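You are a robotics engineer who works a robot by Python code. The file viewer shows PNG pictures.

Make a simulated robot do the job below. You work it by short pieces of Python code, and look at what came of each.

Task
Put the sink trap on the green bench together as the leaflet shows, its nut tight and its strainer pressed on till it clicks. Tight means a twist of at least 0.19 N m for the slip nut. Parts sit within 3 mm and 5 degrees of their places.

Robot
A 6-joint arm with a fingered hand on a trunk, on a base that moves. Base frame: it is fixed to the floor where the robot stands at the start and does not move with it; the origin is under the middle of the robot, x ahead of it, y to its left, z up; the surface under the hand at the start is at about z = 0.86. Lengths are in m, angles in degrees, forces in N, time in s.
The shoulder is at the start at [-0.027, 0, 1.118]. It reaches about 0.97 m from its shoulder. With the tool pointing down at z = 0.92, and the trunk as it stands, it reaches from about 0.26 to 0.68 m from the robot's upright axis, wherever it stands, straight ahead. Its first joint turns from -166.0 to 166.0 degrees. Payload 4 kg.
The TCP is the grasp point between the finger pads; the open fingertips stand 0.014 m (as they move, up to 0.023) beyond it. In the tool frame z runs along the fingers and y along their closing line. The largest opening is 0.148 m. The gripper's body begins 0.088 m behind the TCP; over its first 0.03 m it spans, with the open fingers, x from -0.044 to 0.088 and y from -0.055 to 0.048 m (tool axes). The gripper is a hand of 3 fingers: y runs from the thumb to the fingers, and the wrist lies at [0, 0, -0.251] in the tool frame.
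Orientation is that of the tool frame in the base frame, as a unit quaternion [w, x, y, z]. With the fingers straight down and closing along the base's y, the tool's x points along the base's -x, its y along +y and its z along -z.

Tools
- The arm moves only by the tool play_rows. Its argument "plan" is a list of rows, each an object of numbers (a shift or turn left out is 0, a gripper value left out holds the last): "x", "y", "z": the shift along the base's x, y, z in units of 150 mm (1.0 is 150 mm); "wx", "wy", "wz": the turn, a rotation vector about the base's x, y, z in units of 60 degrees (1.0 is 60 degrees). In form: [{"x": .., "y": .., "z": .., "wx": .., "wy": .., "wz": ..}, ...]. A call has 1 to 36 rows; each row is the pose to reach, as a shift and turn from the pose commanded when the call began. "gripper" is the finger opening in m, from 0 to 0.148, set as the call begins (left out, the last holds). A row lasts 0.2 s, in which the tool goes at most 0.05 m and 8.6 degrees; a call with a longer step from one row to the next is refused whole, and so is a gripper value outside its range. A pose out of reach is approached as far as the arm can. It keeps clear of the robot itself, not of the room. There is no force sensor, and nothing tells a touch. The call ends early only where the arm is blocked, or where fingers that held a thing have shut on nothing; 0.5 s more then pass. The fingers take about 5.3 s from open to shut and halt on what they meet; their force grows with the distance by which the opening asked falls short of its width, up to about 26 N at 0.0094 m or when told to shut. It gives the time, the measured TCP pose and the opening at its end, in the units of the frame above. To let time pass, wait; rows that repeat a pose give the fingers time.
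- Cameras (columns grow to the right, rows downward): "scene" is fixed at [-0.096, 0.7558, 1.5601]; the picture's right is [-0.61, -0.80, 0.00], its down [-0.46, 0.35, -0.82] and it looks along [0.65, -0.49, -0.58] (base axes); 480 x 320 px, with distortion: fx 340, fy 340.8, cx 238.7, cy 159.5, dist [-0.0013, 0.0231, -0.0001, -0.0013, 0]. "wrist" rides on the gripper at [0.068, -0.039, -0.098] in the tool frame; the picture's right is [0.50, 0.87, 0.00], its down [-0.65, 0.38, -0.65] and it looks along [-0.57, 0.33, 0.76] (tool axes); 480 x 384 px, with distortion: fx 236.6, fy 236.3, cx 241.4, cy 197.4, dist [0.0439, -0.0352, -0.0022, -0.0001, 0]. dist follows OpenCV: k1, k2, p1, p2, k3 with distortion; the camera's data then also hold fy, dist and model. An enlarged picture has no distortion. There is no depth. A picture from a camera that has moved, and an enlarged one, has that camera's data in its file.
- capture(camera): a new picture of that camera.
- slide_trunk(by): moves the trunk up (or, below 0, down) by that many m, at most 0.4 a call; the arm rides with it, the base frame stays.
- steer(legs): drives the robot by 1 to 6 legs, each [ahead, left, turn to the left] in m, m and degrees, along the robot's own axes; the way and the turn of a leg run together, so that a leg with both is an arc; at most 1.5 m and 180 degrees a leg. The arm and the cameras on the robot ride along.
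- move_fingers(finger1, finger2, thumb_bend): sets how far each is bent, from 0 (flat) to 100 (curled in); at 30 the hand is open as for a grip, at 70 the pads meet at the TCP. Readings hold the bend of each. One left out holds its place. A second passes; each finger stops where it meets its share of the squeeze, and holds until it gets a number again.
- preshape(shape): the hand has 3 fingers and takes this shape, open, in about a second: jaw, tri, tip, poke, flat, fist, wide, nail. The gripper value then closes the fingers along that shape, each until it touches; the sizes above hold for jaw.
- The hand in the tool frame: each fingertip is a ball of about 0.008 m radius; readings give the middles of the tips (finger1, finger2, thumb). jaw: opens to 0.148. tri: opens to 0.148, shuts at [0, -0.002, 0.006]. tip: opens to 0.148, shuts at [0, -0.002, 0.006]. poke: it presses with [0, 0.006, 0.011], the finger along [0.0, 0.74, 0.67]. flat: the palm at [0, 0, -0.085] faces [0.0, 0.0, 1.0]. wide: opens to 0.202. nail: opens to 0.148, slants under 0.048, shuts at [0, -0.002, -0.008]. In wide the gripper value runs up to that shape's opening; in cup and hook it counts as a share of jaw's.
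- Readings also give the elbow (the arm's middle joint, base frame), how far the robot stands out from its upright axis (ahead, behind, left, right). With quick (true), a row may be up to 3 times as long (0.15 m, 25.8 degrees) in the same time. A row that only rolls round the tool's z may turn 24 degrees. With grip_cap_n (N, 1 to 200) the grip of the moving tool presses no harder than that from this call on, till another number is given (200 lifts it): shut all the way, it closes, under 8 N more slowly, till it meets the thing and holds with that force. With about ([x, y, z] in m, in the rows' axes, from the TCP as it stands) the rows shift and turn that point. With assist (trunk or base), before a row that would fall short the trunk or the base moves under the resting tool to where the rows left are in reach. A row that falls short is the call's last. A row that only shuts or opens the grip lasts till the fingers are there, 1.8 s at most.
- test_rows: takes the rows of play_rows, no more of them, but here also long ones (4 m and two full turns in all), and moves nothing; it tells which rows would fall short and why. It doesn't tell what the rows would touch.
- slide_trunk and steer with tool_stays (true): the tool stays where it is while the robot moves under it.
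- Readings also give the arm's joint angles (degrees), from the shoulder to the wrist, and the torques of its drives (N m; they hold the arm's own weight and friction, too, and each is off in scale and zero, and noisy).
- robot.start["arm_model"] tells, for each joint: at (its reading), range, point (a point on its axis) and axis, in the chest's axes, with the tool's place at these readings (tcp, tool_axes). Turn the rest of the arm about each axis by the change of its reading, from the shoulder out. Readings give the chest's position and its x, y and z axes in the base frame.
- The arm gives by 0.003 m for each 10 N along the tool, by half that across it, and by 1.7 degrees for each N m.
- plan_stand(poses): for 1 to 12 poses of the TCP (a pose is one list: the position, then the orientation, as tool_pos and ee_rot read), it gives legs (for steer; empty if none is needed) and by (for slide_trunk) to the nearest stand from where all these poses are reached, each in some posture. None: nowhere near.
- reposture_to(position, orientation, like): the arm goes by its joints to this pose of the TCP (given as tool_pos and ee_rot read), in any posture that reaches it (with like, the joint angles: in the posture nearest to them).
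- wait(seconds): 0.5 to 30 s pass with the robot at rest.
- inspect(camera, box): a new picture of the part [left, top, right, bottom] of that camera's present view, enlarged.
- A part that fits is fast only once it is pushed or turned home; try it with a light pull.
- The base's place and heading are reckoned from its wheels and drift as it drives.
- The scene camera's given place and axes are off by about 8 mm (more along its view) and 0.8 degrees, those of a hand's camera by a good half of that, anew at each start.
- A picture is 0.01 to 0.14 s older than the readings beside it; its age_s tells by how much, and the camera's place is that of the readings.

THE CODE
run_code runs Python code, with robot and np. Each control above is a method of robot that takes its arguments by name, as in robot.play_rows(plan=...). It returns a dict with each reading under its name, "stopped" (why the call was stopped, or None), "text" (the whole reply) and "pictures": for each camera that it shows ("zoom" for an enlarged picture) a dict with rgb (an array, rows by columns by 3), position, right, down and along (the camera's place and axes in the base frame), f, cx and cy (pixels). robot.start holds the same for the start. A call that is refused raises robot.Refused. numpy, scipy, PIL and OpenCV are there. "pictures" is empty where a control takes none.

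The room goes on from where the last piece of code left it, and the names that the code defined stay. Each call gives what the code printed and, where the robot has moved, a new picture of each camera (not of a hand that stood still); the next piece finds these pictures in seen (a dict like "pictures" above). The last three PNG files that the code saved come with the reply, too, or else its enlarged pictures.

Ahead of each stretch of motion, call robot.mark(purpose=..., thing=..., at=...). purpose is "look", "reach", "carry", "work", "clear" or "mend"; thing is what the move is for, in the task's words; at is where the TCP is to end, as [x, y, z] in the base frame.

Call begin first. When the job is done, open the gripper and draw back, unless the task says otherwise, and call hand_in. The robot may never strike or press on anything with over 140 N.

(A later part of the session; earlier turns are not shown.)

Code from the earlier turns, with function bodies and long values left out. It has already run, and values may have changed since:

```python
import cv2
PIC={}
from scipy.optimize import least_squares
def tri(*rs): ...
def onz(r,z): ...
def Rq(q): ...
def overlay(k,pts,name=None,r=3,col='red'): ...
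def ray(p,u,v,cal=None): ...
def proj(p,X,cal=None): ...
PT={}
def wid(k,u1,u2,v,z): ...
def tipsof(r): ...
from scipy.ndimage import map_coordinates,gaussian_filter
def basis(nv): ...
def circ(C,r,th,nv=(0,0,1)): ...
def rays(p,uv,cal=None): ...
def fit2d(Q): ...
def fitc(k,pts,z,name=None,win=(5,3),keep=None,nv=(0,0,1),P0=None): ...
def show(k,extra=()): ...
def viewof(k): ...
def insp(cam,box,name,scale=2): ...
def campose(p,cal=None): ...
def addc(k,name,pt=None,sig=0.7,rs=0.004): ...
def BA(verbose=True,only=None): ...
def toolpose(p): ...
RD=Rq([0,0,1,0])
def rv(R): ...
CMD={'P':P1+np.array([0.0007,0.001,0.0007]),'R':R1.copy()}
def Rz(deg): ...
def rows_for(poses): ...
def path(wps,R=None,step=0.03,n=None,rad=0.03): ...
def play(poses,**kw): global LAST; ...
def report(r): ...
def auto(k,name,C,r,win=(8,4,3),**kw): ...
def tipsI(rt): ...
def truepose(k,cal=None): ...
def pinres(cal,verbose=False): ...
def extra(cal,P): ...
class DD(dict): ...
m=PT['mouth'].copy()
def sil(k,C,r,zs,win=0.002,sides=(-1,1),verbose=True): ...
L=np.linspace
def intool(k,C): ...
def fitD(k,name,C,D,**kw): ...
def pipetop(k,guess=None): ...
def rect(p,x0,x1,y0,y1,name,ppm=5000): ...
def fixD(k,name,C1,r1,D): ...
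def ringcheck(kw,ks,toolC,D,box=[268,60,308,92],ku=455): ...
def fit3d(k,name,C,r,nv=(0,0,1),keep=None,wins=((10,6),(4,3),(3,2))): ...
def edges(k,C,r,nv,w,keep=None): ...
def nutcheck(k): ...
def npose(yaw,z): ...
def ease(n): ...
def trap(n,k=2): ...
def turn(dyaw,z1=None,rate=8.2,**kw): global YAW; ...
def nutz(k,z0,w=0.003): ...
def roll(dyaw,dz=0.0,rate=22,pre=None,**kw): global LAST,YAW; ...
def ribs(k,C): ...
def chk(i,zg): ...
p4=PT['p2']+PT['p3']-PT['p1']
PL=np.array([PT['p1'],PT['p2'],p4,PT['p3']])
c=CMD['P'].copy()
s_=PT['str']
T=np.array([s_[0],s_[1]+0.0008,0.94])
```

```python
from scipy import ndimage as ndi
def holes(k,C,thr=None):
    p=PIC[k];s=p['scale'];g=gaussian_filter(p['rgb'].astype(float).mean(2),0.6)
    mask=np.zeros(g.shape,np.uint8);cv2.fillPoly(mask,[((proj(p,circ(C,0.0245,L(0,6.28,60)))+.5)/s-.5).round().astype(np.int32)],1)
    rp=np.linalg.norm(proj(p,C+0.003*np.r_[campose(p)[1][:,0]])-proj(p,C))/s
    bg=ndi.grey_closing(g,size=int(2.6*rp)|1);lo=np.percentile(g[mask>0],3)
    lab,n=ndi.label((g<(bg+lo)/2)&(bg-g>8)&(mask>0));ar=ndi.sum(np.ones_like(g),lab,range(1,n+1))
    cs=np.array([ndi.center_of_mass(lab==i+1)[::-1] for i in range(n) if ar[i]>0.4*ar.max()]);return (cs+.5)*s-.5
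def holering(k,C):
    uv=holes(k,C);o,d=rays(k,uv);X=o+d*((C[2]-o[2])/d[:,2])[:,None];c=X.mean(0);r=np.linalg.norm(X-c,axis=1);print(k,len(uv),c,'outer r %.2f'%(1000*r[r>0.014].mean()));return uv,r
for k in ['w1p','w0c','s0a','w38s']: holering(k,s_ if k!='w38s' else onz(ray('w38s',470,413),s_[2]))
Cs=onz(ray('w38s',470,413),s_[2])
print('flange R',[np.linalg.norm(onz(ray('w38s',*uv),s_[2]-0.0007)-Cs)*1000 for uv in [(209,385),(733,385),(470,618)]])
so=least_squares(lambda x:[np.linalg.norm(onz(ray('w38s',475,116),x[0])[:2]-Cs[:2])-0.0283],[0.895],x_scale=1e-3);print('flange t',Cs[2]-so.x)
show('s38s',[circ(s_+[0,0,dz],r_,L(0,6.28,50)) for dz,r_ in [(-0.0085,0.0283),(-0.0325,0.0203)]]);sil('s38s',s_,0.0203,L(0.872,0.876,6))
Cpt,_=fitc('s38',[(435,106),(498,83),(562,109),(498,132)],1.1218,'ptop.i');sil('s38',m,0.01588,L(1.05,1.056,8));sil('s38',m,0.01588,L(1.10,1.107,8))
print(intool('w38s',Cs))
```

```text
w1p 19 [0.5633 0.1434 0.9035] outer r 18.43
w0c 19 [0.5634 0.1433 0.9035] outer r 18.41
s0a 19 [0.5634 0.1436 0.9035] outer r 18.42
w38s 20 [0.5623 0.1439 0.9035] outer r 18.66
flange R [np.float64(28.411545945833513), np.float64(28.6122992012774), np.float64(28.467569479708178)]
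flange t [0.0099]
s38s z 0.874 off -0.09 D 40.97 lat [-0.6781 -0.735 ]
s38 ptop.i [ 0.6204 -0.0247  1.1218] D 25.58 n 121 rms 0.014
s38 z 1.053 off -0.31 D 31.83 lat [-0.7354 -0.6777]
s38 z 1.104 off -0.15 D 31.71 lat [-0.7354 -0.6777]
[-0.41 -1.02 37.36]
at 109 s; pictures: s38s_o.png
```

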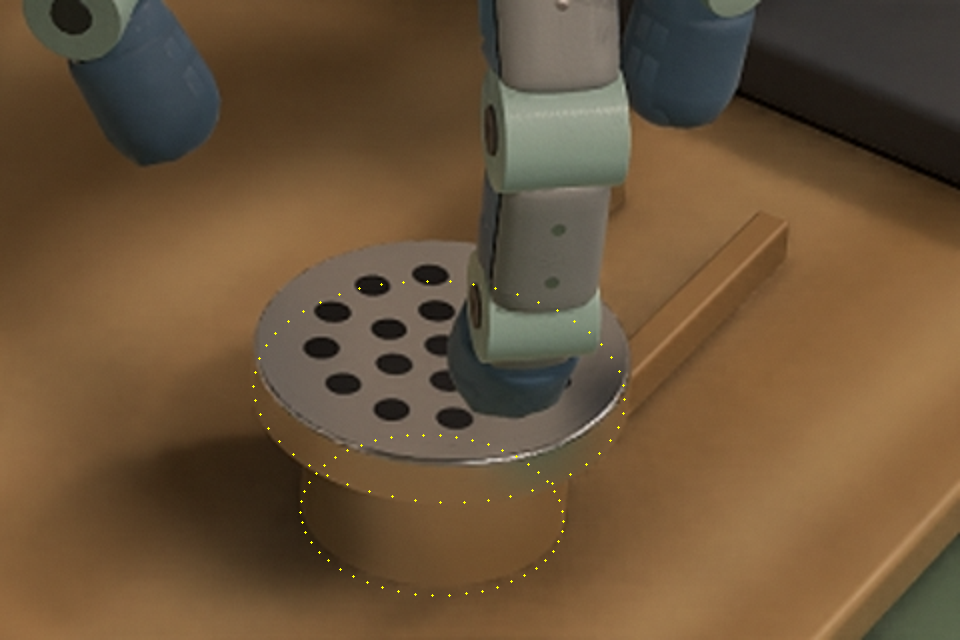

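```python
def strpose(k,guess):
    insp('wrist',[155,105,325,250],k);P,R=truepose(k);C=P+R@guess
    uv=holes(k,C);o,d=rays(k,uv);X=o+d*((C[2]-o[2])/d[:,2])[:,None];c=np.median(X,0);c=X[np.argmin(np.linalg.norm(X-c,axis=1))];r=np.linalg.norm(X-c,axis=1)
    rr=np.where(r<0.004,0,np.where(r<0.0135,1,2));ok=r<0.0205
    def f(x):
        n_=np.array([x[3],x[4],1]);n_/=np.linalg.norm(n_);X=o+d*(((x[:3]-o)@n_)/(d@n_))[:,None]-x[:3]
        return np.r_[(np.linalg.norm(X,axis=1)-np.where(rr==2,0.01842,x[5]))[ok&(rr>0)],X[rr==0][0][:2]*2]
    so=least_squares(f,np.r_[c,0,0,0.009],x_scale=[1e-3]*3+[.02,.02,1e-3],loss='soft_l1',f_scale=1e-4)
    print(k,ok.sum(),so.x[:3],'tool',intool(k,so.x[:3]),'lean',np.degrees(so.x[3:5]).round(2),'rms %.3f'%(1000*so.fun.std()));return so.x[:3],np.r_[so.x[3:5],1]
T=CMD['P']+[0.0004,-0.0010,-0.0362]
robot.mark(purpose='reach',thing='strainer',at=T.tolist())
play(path([T],n=5),gripper=0.068)
play([(T,RD)],gripper=0.0,grip_cap_n=18)
Cx,nx=strpose('w39s',np.array([0,0,0.0012]));insp('scene',[238,148,274,178],'s39s')
```

```text
t 110.0  cmd [0.5638 0.1433 0.9038] read-cmd [ 0.5 -0.1  0.2] cam-cmd [-0.   0.3  1.7] rot [0.21 0.09 0.03]
  grip 0.0675 [52.0, 52.0, 52.0] [[0.0359, 0.0212, 0.0058], [-0.0358, 0.0209, 0.0062], [-0.0002, -0.0419, 0.0062]] 
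  q [-33.6, 25.8, 0.0, 111.4, -7.1, 36.2, -51.1] tau [-0.69, -16.24, -0.36, -5.54, -0.08, -0.01, 0.05]
t 111.3  cmd [0.5638 0.1433 0.9038] read-cmd [ 0.3 -0.1  0.2] cam-cmd [-0.2  0.3  1.7] rot [0.22 0.07 0.02]
  grip 0.0523 [57.0, 57.0, 56.0] [[0.0272, 0.0167, 0.0058], [-0.0288, 0.0174, 0.005], [-0.0001, -0.0334, 0.0048]] 
  q [-33.6, 25.8, 0.0, 111.5, -7.1, 36.2, -51.0] tau [-0.51, -16.15, -0.24, -5.89, 0.01, 0.0, 0.01]
w39s 19 [0.5638 0.1436 0.9036] tool [-0.22 -0.05  1.89] lean [ 0.29 -0.25] rms 0.021
at 111 s; pictures: scene, wrist, w39s.png, s39s.png
```

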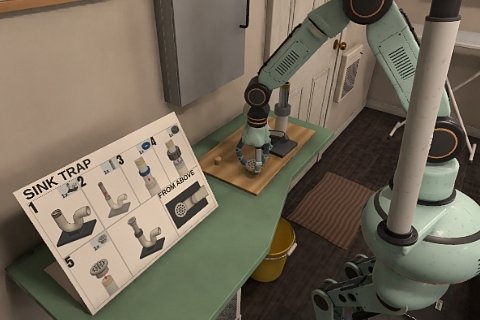

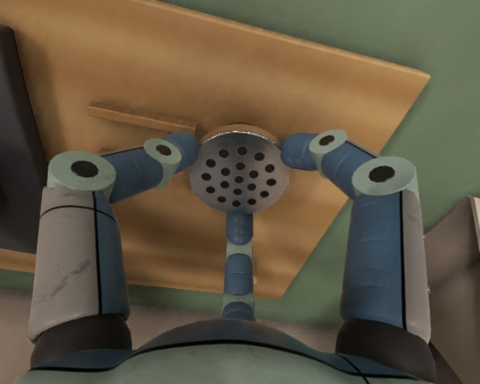

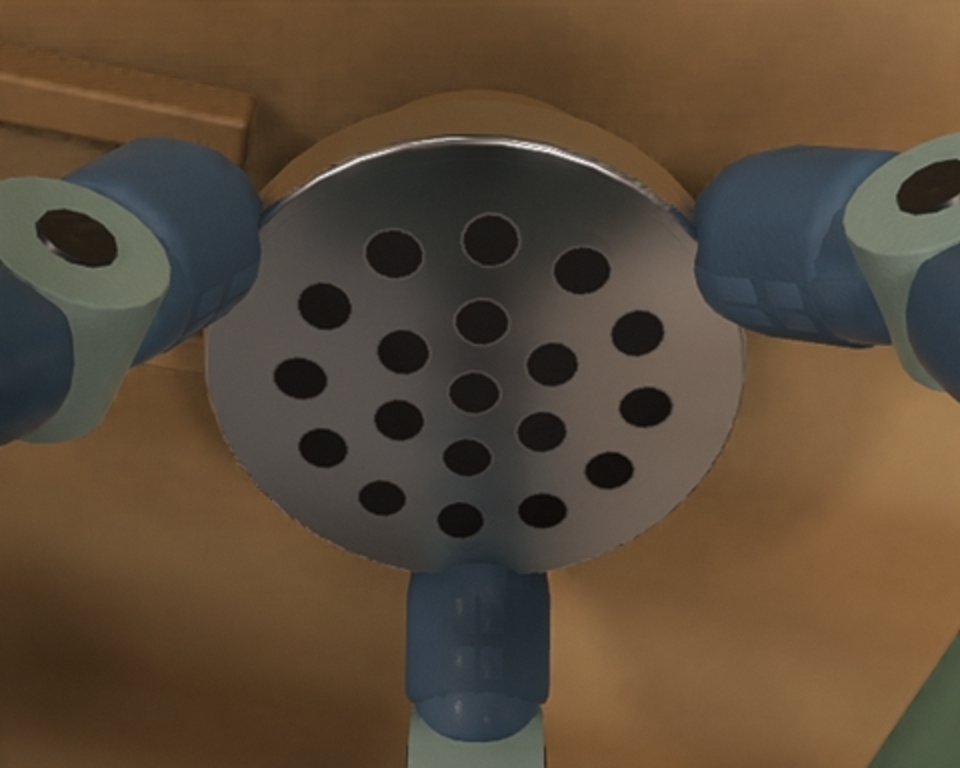

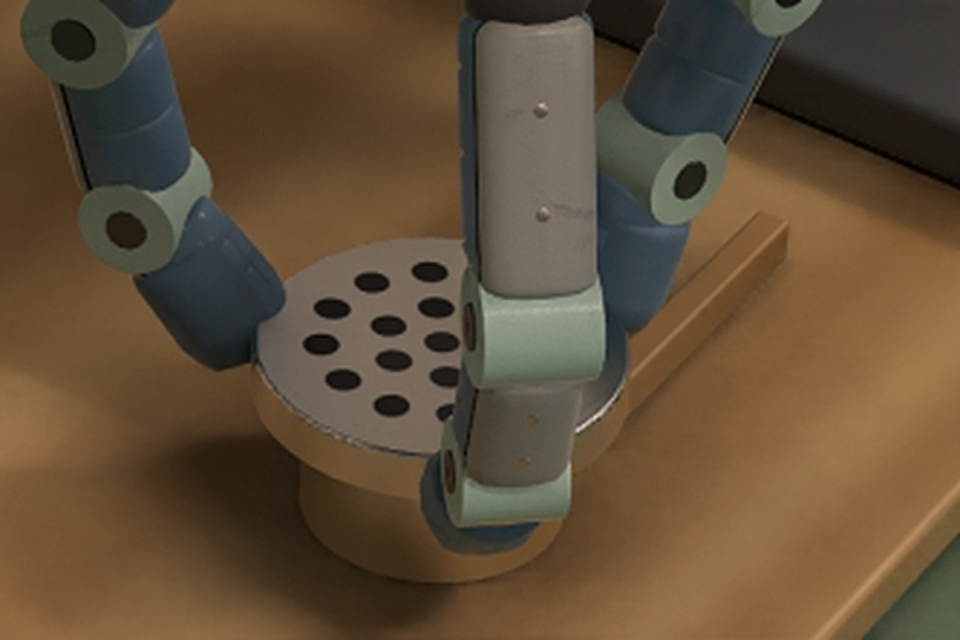

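```python
c=CMD['P'].copy();T=np.array([0.6199,-0.0246,1.159])
robot.mark(purpose='carry',thing='strainer',at=[0.6199,-0.0246,1.14])
play(path([[c[0],c[1],1.0],[0.585,0.095,1.18],[T[0],T[1],1.195],T],step=0.04,rad=0.03))
Cx,nx=strpose('w40s',np.array([-0.0002,0,0.0019]));insp('scene',[268,56,308,88],'s40');insp('wrist',[190,70,290,150],'w40b')
```

```text
t 115.0  cmd [ 0.6199 -0.0246  1.159 ] read-cmd [ 0.7 -1.2  1. ] cam-cmd [-0.3 -1.8 -0.2] rot [-0.13  0.27 -0.1 ]
  grip 0.0522 [57.0, 57.0, 56.0] [[0.0293, 0.016, 0.0065], [-0.0285, 0.0163, 0.0053], [-0.0001, -0.0334, 0.0048]] 
  q [-12.1, 4.3, 0.0, 95.0, -1.8, 73.1, -77.6] tau [0.49, -12.35, -0.02, -8.09, -0.01, -0.11, -0.02]
w40s 19 [ 0.6197 -0.0265  1.1569] tool [-0.09 -0.13  1.89] lean [0.35 0.05] rms 0.019
at 115 s; pictures: scene, wrist, w40s.png, s40.png, w40b.png
```

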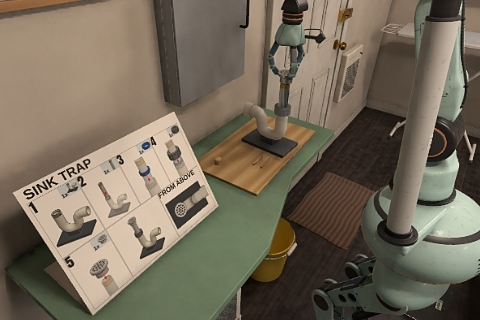

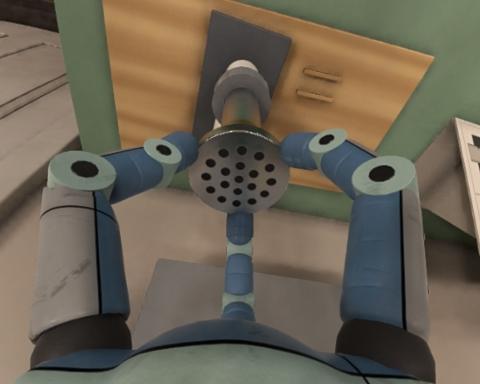

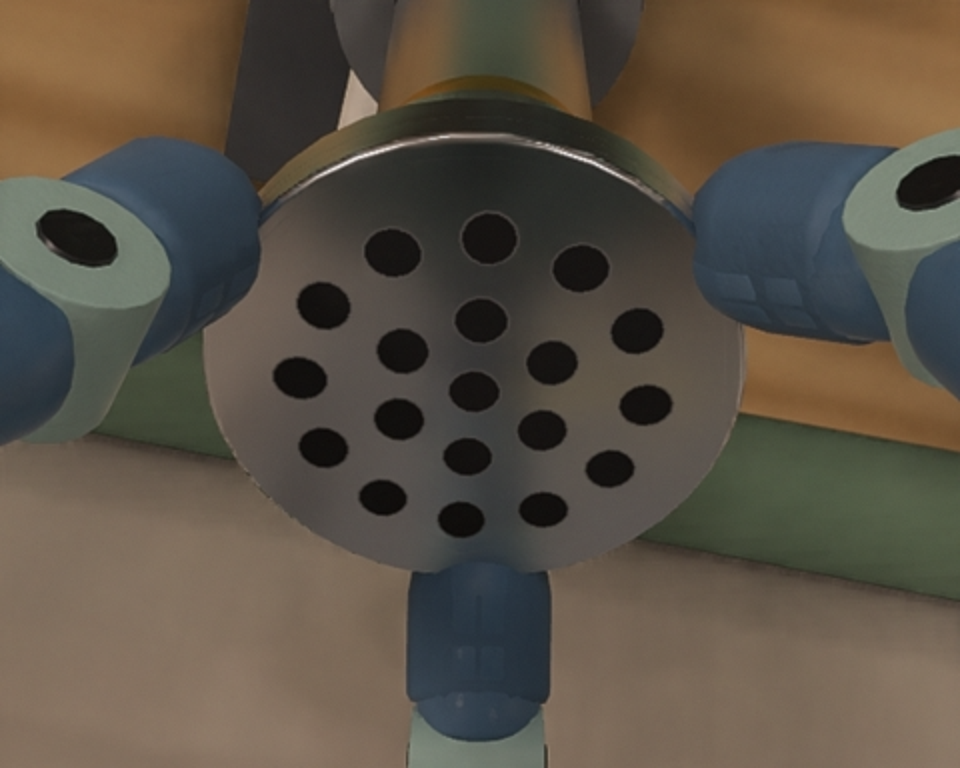

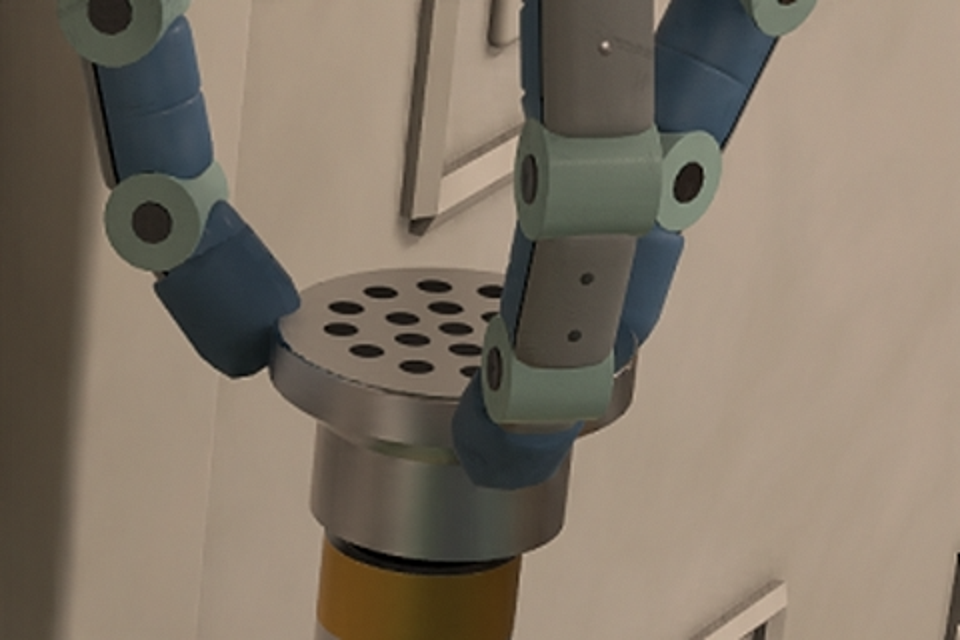

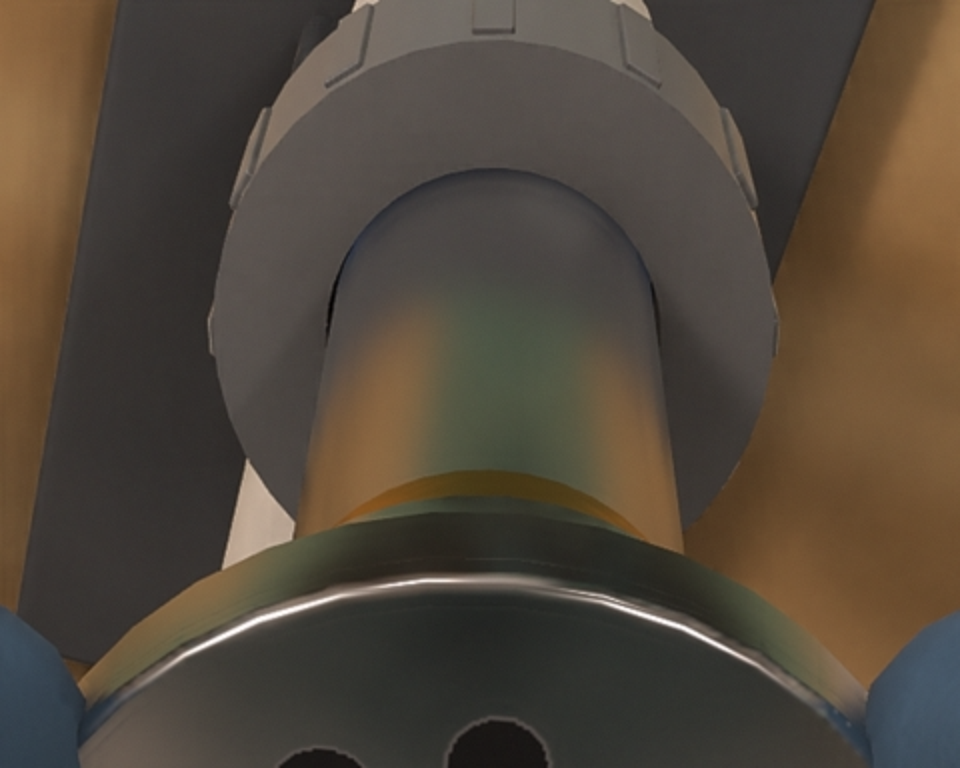

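```python
def stroff(ks,kw,Cx,nx,zs):
    Cb=Cx-0.031*nx
    a1,l1=sil(ks,m,0.01588,L(1.110,1.114,8));b1,_=sil(ks,m,0.0204,zs)
    a2,l2=sil(kw,Cb,0.01588,L(1.078,1.084,8),win=0.0025);a2b,_=sil(kw,Cb,0.01588,L(1.058,1.066,8),win=0.0025)
    e=np.linalg.solve([l1,l2],[a1-b1,a2]);print('pipe - skirt',e*1000);return e
e=stroff('s40','w40b',Cx,nx,L(1.129,1.133,8))
C3,r3=fitc('w40b',[(350,513),(485,470),(620,518)],1.1218-0.0125,'band',keep=lambda u,v:(v<515));print((C3-(Cx-0.031*nx))*1000)
C4,r4=fitc('w40b',[(215,320),(300,120),(490,40),(700,130),(774,320),(735,470)],1.0394,'nut.o',keep=lambda u,v:(v<500));print((C4-(Cx-0.031*nx))*1000)
o,d=ray('s40',455,328.5);h_=d[:2]/np.linalg.norm(d[:2]);print('top z',(o+d*((m[:2]-o[:2])@h_)/(d[:2]@h_)));o,d=ray('s40',440,561);print('bottom z',(o+d*((m[:2]-o[:2])@h_-0.0204)/(d[:2]@h_)))
```

```text
s40 z 1.112 off -0.04 D 31.93 lat [-0.7354 -0.6777]
s40 z 1.131 off 1.59 D 40.73 lat [-0.7354 -0.6777]
w40b z 1.081 off -0.26 D 31.13 lat [ 0.4743 -0.8804]
w40b z 1.062 off -0.21 D 31.17 lat [ 0.4743 -0.8804]
pipe - skirt [1.2984 0.9894]
w40b band [ 0.6204 -0.0257  1.1093] D 31.82 n 38 rms 0.016
[  0.9104   0.7784 -16.5982]
w40b nut.o [ 0.6208 -0.0256  1.0394] D 54.78 n 94 rms 0.037
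[  1.3132   0.9007 -86.4982]
top z [ 0.6189 -0.0255  1.1566]
bottom z [ 0.604  -0.0115  1.1262]
at 115 s; pictures: none, as the robot has not moved
```

```python
play(path([CMD['P']+[0.0011,0.0007,-0.0027]],n=2))
Cx,nx=strpose('w41s',np.array([-0.0002,0,0.0019]));insp('scene',[268,56,308,88],'s41');insp('wrist',[190,70,290,150],'w41b')
e=stroff('s41','w41b',Cx,nx,L(1.126,1.130,8))
C4,r4=auto('w41b','nut.o',np.r_[(Cx-0.031*nx)[:2],1.0394],0.0273,win=(14,6,3),keep=lambda u,v:(v<500));print((C4-(Cx-0.031*nx))*1000)
```

```text
t 115.5  cmd [ 0.621  -0.0239  1.1563] read-cmd [-1.2 -1.9  0.7] cam-cmd [-0.7 -1.  -1.3] rot [-0.06  0.25 -0.18]
  grip 0.0522 [57.0, 57.0, 56.0] [[0.0293, 0.016, 0.0065], [-0.0285, 0.0163, 0.0053], [-0.0001, -0.0334, 0.0048]] 
  q [-12.3, 4.5, 0.0, 95.0, -1.8, 72.8, -77.4] tau [0.3, -12.49, -0.11, -8.26, -0.07, 0.05, 0.0]
w41s 19 [ 0.6204 -0.0251  1.153 ] tool [-0.1  -0.13  1.91] lean [ 0.33 -0.04] rms 0.018
s41 z 1.112 off -0.04 D 31.93 lat [-0.7354 -0.6777]
s41 z 1.128 off 0.14 D 40.73 lat [-0.7354 -0.6777]
w41b z 1.081 off 1.37 D 34.07 lat [ 0.4747 -0.8801]
w41b z 1.062 off 0.18 D 31.67 lat [ 0.4747 -0.8801]
pipe - skirt [ 1.1184 -0.9553]
w41b nut.o [ 0.6201 -0.0253  1.0394] D 54.43 n 96 rms 0.035
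[ -0.0912  -0.2583 -82.6487]
at 116 s; pictures: scene, wrist, w41s.png, s41.png, w41b.png
```

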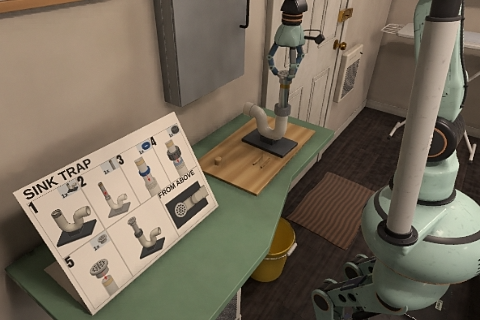

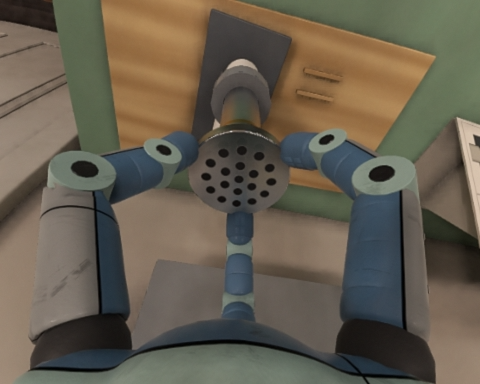

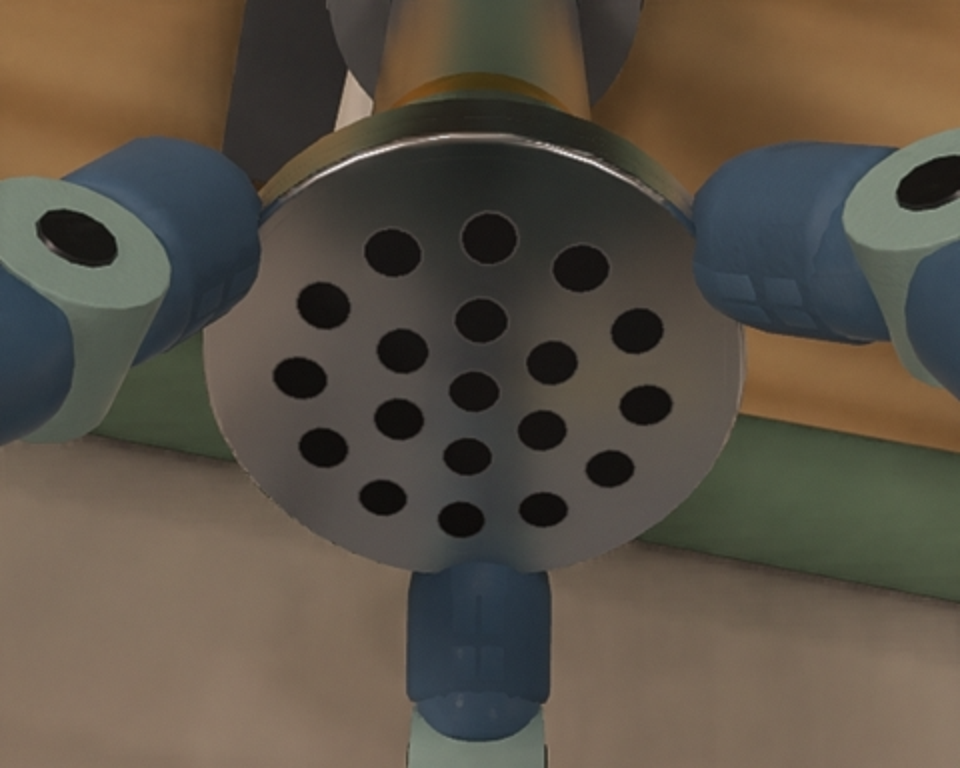

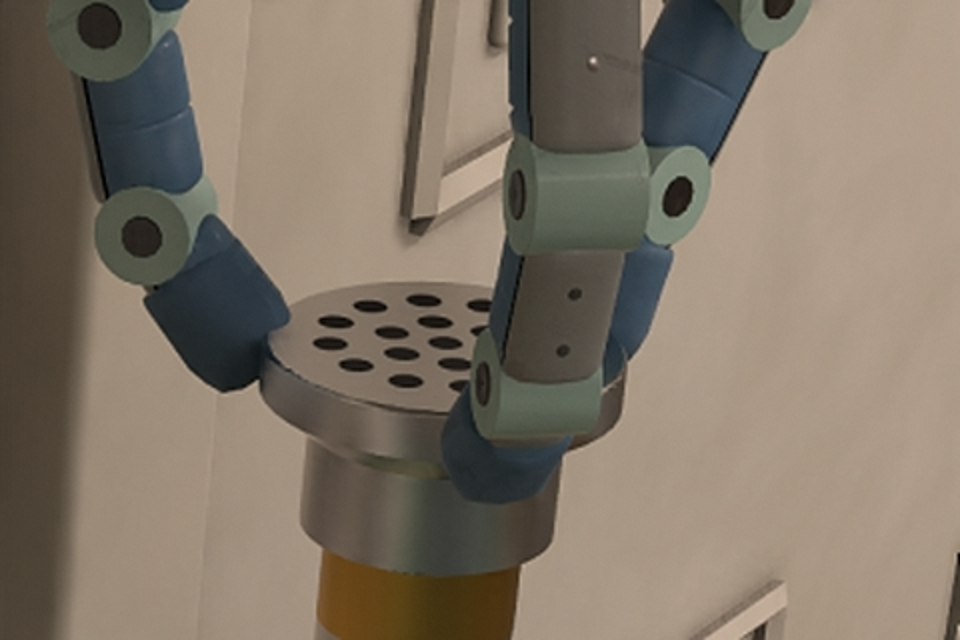

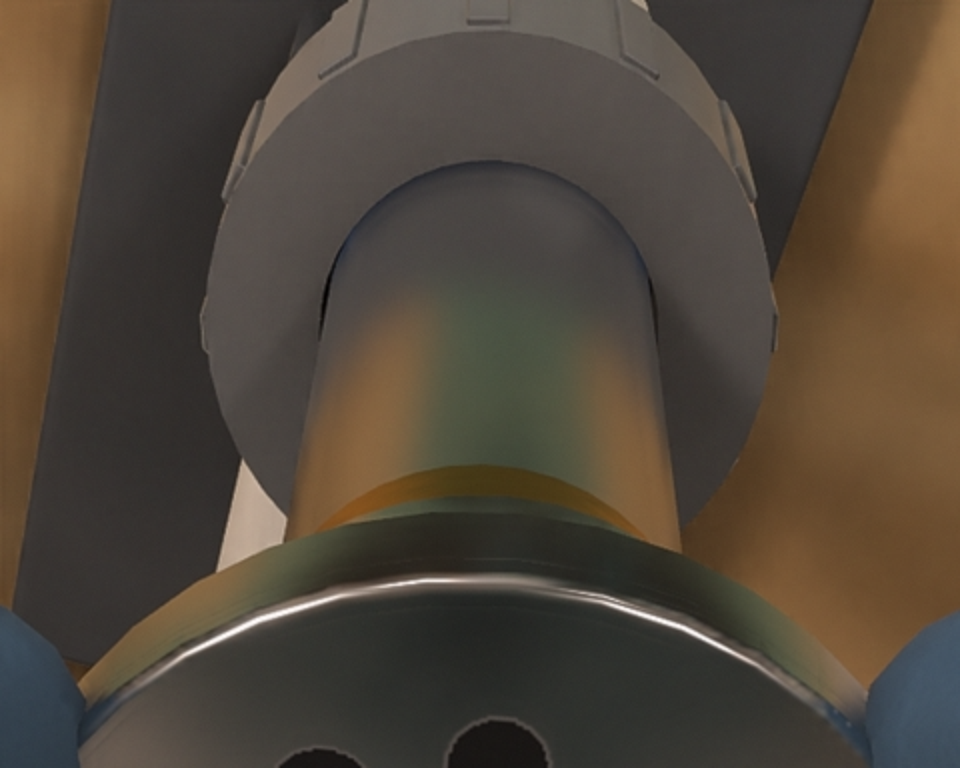

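```python
c=CMD['P']+[0.0001,0,0]
play([(c+[0,0,dz],RD) for dz in (-0.0007,-0.002,-0.004,-0.006,-0.008)])
def strz(k,z0,w=0.005):
    p=PIC[k];s=p['scale'];img=np.stack([gaussian_filter(p['rgb'][...,i].astype(float),0.7) for i in range(3)]);zs=np.arange(z0-w,z0+w,0.0001);I=[]
    for z in zs:
        G=(proj(p,circ([m[0]+0.0001,m[1],z],0.028,np.radians(L(-50,-5,25))))+0.5)/s-0.5;I.append(sum(map_coordinates(img[i],[G[:,1],G[:,0]],order=3) for i in range(3)).mean())
    z=zs[np.gradient(I).argmax()]+0.0003;print(k,'strainer top %.4f, %.1f mm over the pipe top'%(z,1000*(z-1.1218)));return z
def schk(i):
    Cx,nx=strpose('w%ds'%i,np.array([-0.0001,0,0.0015]));insp('scene',[268,60,308,92],'s%d'%i);return strz('s%d'%i,Cx[2])
strz('s40',1.157);strz('s41',1.154);schk(42)
```

```text
t 117.0  cmd [ 0.6211 -0.0239  1.1483] read-cmd [-0.2  0.   1.2] cam-cmd [ 0.7 -0.3  0.6] rot [-0.07  0.18 -0.07]
  grip 0.0522 [57.0, 57.0, 56.0] [[0.0289, 0.0181, 0.0065], [-0.029, 0.0164, 0.0045], [0.0, -0.0337, 0.005]] 
  q [-12.3, 4.9, 0.0, 95.9, -1.8, 71.6, -77.4] tau [0.1, -11.93, -0.38, -7.77, 0.0, -0.05, -0.04]
s40 strainer top 1.1562, 34.4 mm over the pipe top
s41 strainer top 1.1539, 32.1 mm over the pipe top
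w42s 19 [ 0.6221 -0.0244  1.147 ] tool [-0.29 -0.23  1.95] lean [ 0.29 -0.08] rms 0.021
s42 strainer top 1.1465, 24.7 mm over the pipe top
at 117 s; pictures: scene, wrist, w42s.png, s42.png
```

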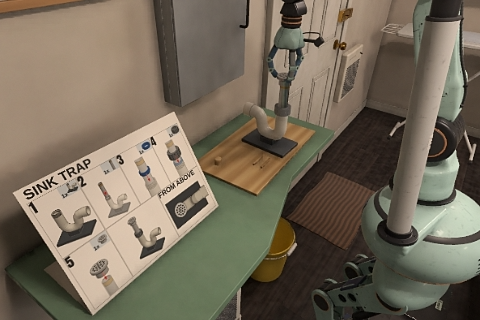

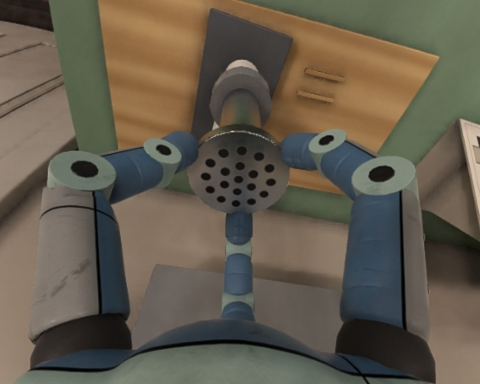

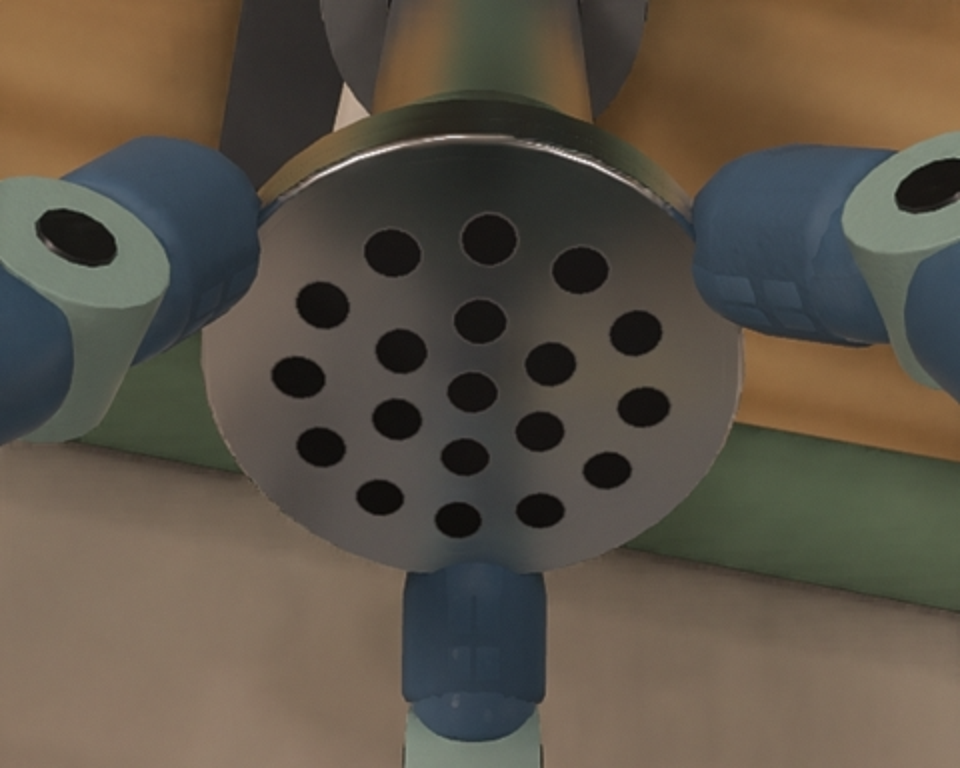

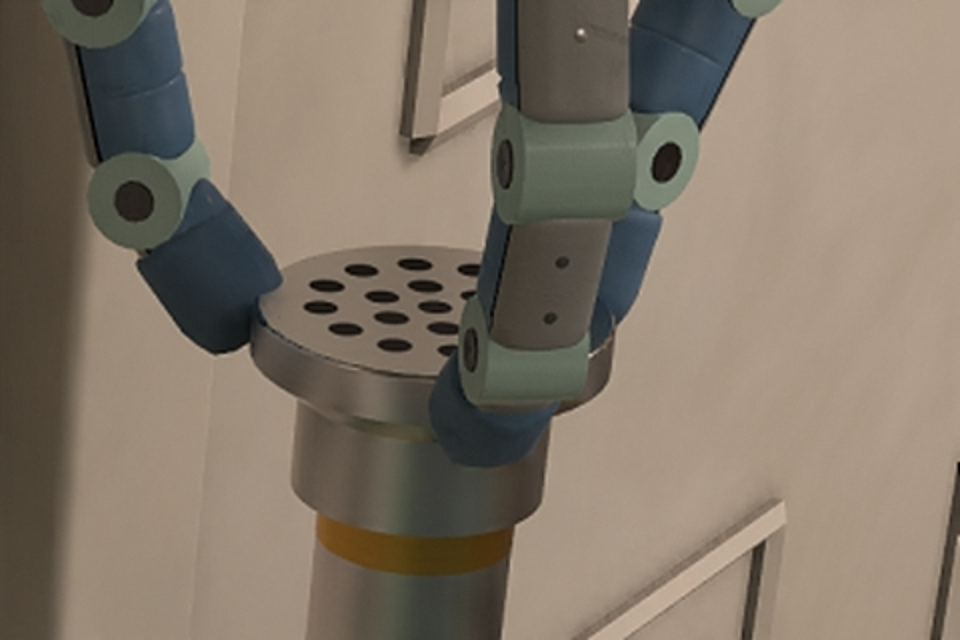

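```python
T=CMD['P']+[-0.0001,-0.0001,-0.011]
robot.mark(purpose='work',thing='strainer',at=[float(T[0]),float(T[1]),1.134])
play(path([T],n=5));schk(43)
```

```text
t 118.3  cmd [ 0.621  -0.024   1.1373] read-cmd [-1.1 -0.6  4.4] cam-cmd [0.9 0.5 1.6] rot [-0.07  0.19 -0.1 ]
  grip 0.0523 [57.0, 57.0, 56.0] [[0.0289, 0.0181, 0.0065], [-0.029, 0.0164, 0.0045], [0.0, -0.0337, 0.005]] 
  q [-12.3, 5.1, 0.0, 97.2, -1.8, 70.1, -77.3] tau [-0.25, -11.21, -0.27, -6.67, 0.06, -0.07, 0.06]
w43s 19 [ 0.6222 -0.0238  1.1371] tool [-0.3  -0.25  1.79] lean [ 0.25 -0.04] rms 0.027
s43 strainer top 1.1372, 15.4 mm over the pipe top
at 118 s; pictures: scene, wrist, w43s.png, s43.png
```

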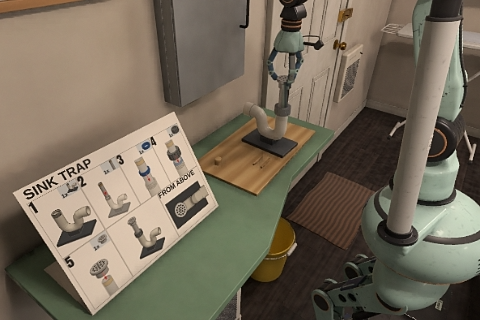

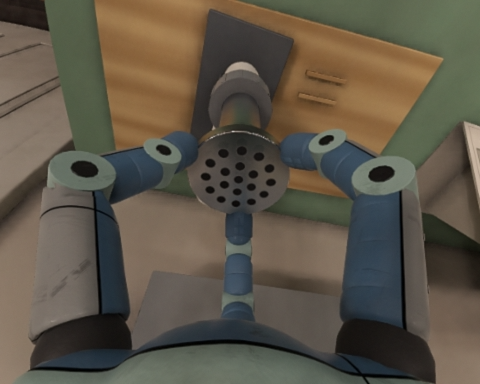

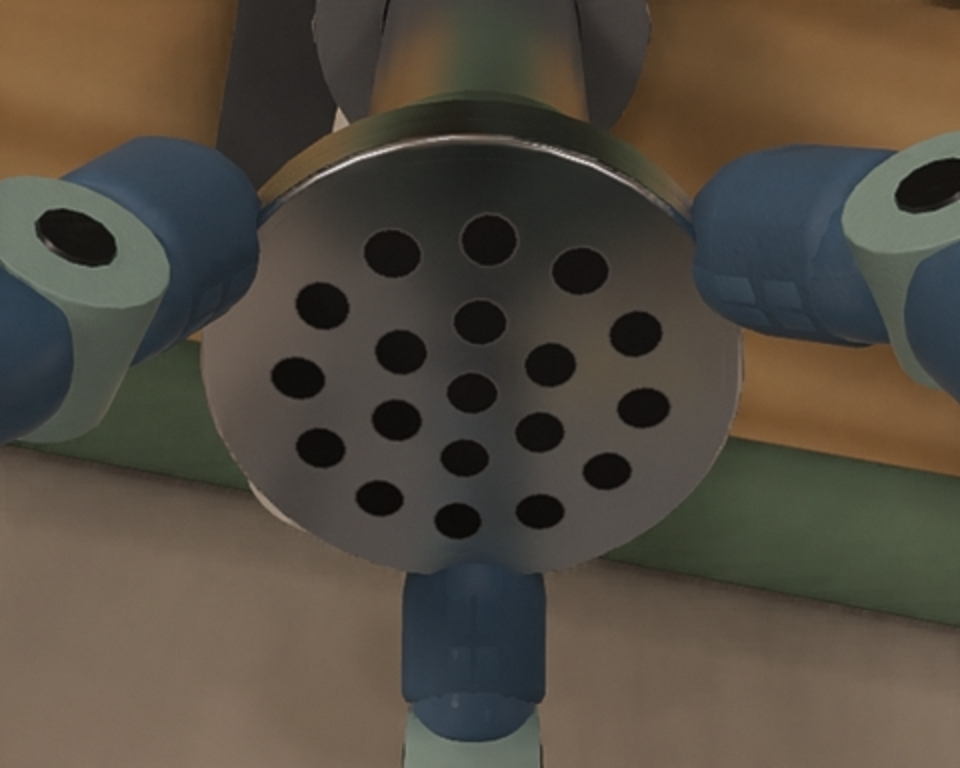

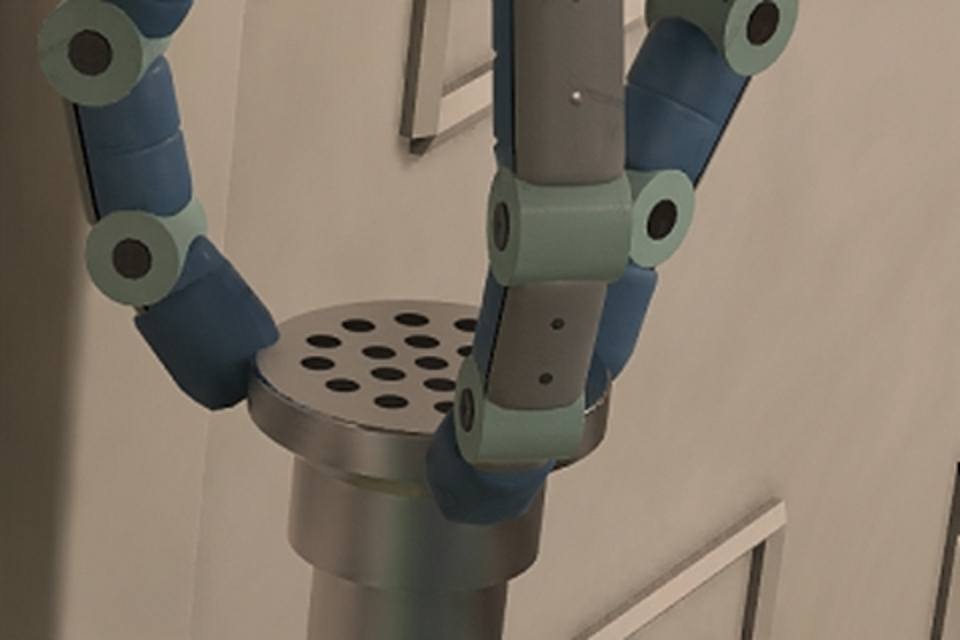

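```python
play(path([CMD['P']+[0,0,-0.0055]],n=5),gripper=0.0,grip_cap_n=26);schk(44)
```

```text
t 119.5  cmd [ 0.621  -0.024   1.1318] read-cmd [-1.1  0.2  6.1] cam-cmd [0.8 0.1 6.1] rot [-0.05  0.01 -0.13]
  grip 0.0523 [57.0, 57.0, 56.0] [[0.0282, 0.0161, 0.0046], [-0.0284, 0.0164, 0.0045], [0.0, -0.0334, 0.0046]] 
  q [-12.3, 5.2, 0.0, 97.4, -1.9, 69.6, -77.2] tau [0.34, -5.77, -0.03, -2.57, 0.27, -0.09, 0.01]
w44s 19 [ 0.6221 -0.0242  1.1368] tool [-0.28 -0.29  1.03] lean [ 0.04 -0.02] rms 0.023
s44 strainer top 1.1363, 14.5 mm over the pipe top
at 120 s; pictures: scene, wrist, w44s.png, s44.png
```

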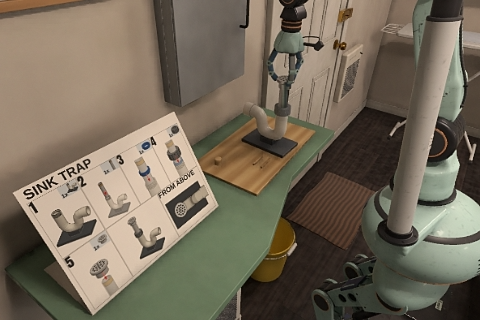

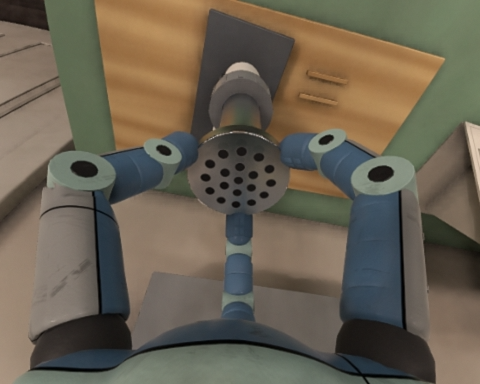

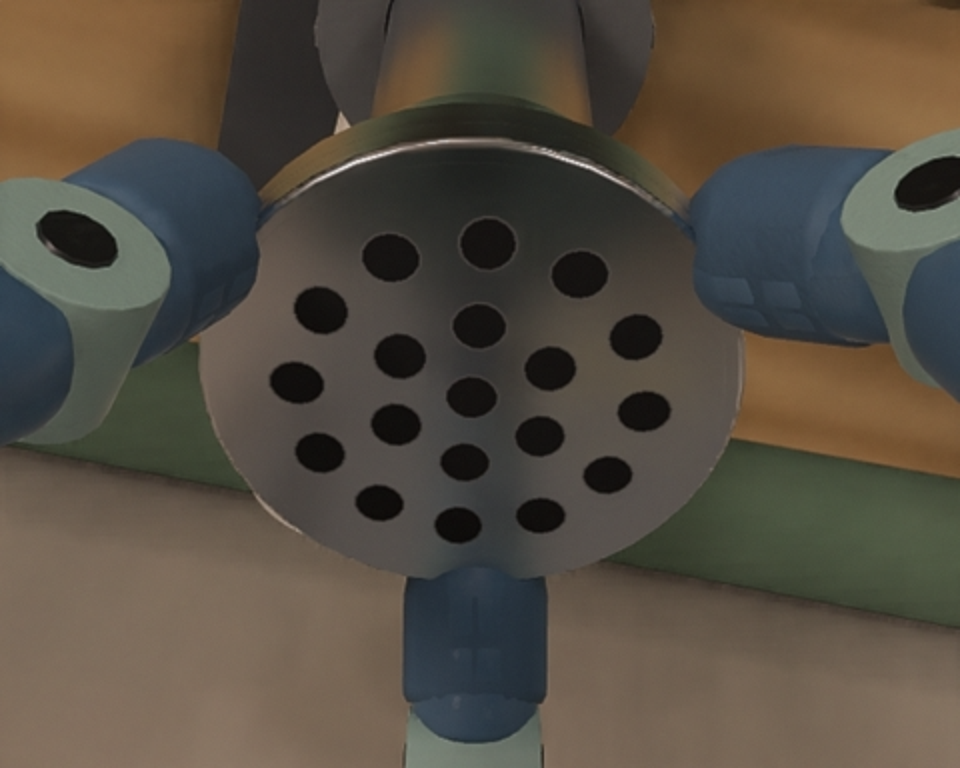

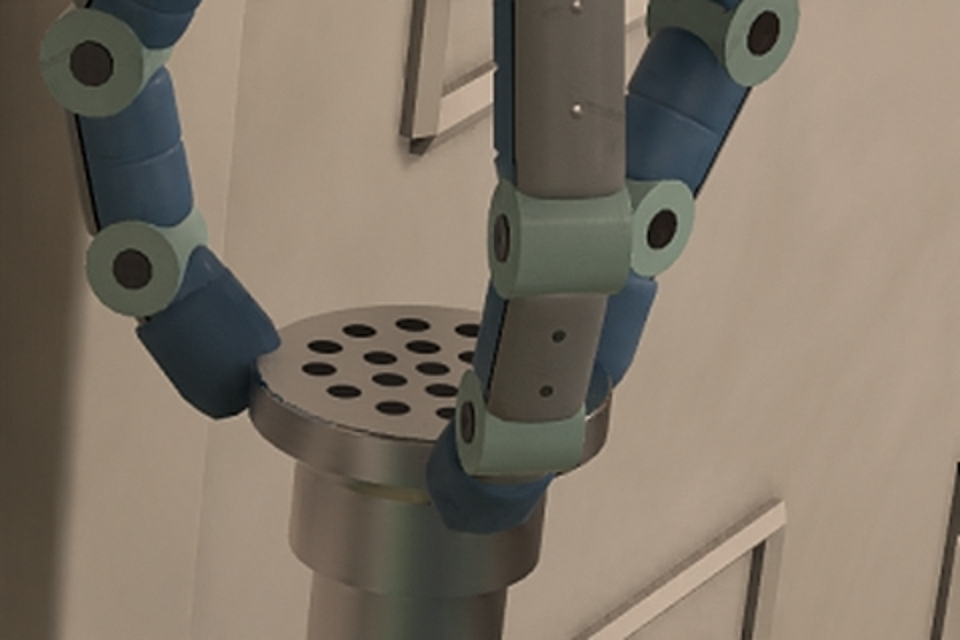

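```python
play(path([CMD['P']+[0,0,-0.0035]],n=4));schk(45)
```

```text
t 120.5  cmd [ 0.621  -0.024   1.1283] read-cmd [-1.1  0.3  9.3] cam-cmd [0.8 0.2 9.2] rot [-0.06 -0.06 -0.13]
  grip 0.0527 [57.0, 57.0, 55.0] [[0.0282, 0.0161, 0.0046], [-0.0284, 0.0164, 0.0045], [0.0, -0.0334, 0.0046]] 
  q [-12.3, 5.2, 0.0, 97.5, -2.0, 69.5, -77.2] tau [-0.69, -3.14, -0.47, -1.54, 0.37, -0.29, 0.02]
w45s 19 [ 0.6221 -0.0241  1.1369] tool [-0.33 -0.27  0.67] lean [0.07 0.04] rms 0.023
s45 strainer top 1.1364, 14.6 mm over the pipe top
at 121 s; pictures: scene, wrist, w45s.png, s45.png
```

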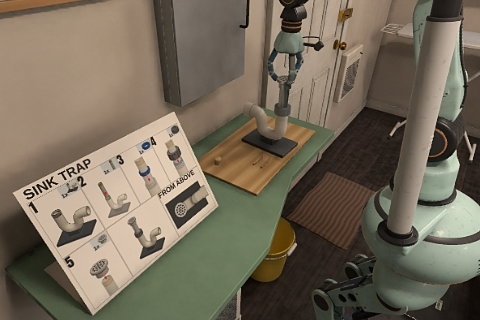

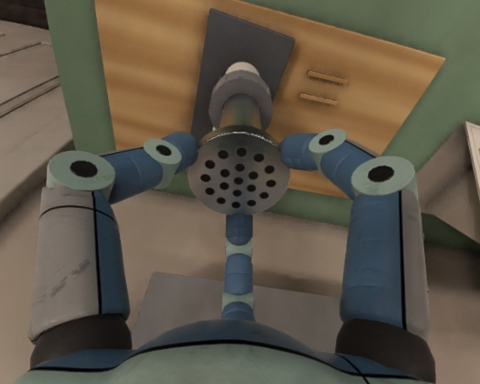

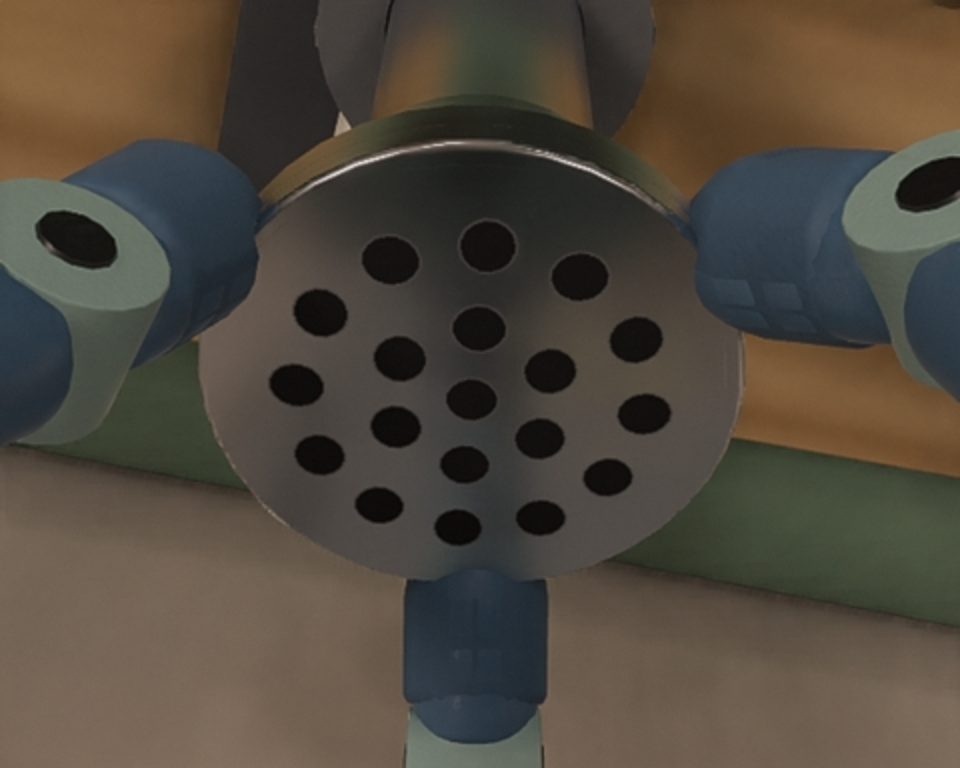

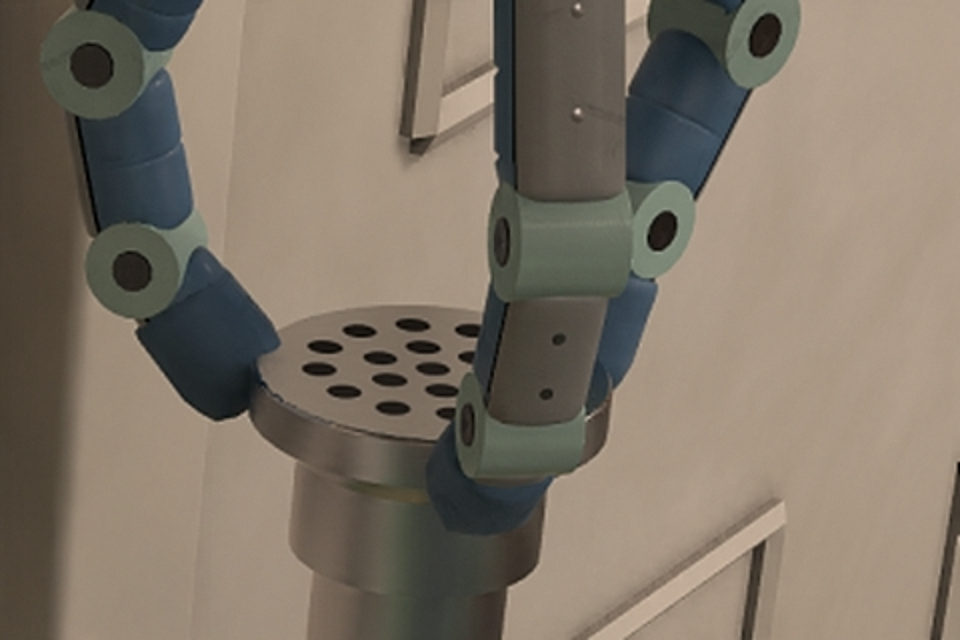

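```python
T=CMD['P'].copy();T[2]=1.1408
robot.mark(purpose='work',thing='strainer',at=T.tolist())
play(path([T],n=5));schk(46)
```

```text
t 122.0  cmd [ 0.621  -0.024   1.1408] read-cmd [-1.1  0.6  1.1] cam-cmd [-0.4 -1.1  0.5] rot [-0.17  0.25 -0.13]
  grip 0.0525 [57.0, 57.0, 56.0] [[0.0283, 0.0176, 0.0052], [-0.0284, 0.0164, 0.0045], [0.0, -0.0334, 0.0046]] 
  q [-12.3, 5.2, 0.0, 96.8, -1.9, 70.4, -77.3] tau [0.55, -13.13, -0.58, -8.31, 0.05, 0.0, -0.01]
w46s 19 [ 0.621  -0.025   1.1396] tool [-0.46  0.06  1.72] lean [0.43 0.26] rms 0.021
s46 strainer top 1.1389, 17.1 mm over the pipe top
at 122 s; pictures: scene, wrist, w46s.png, s46.png
```

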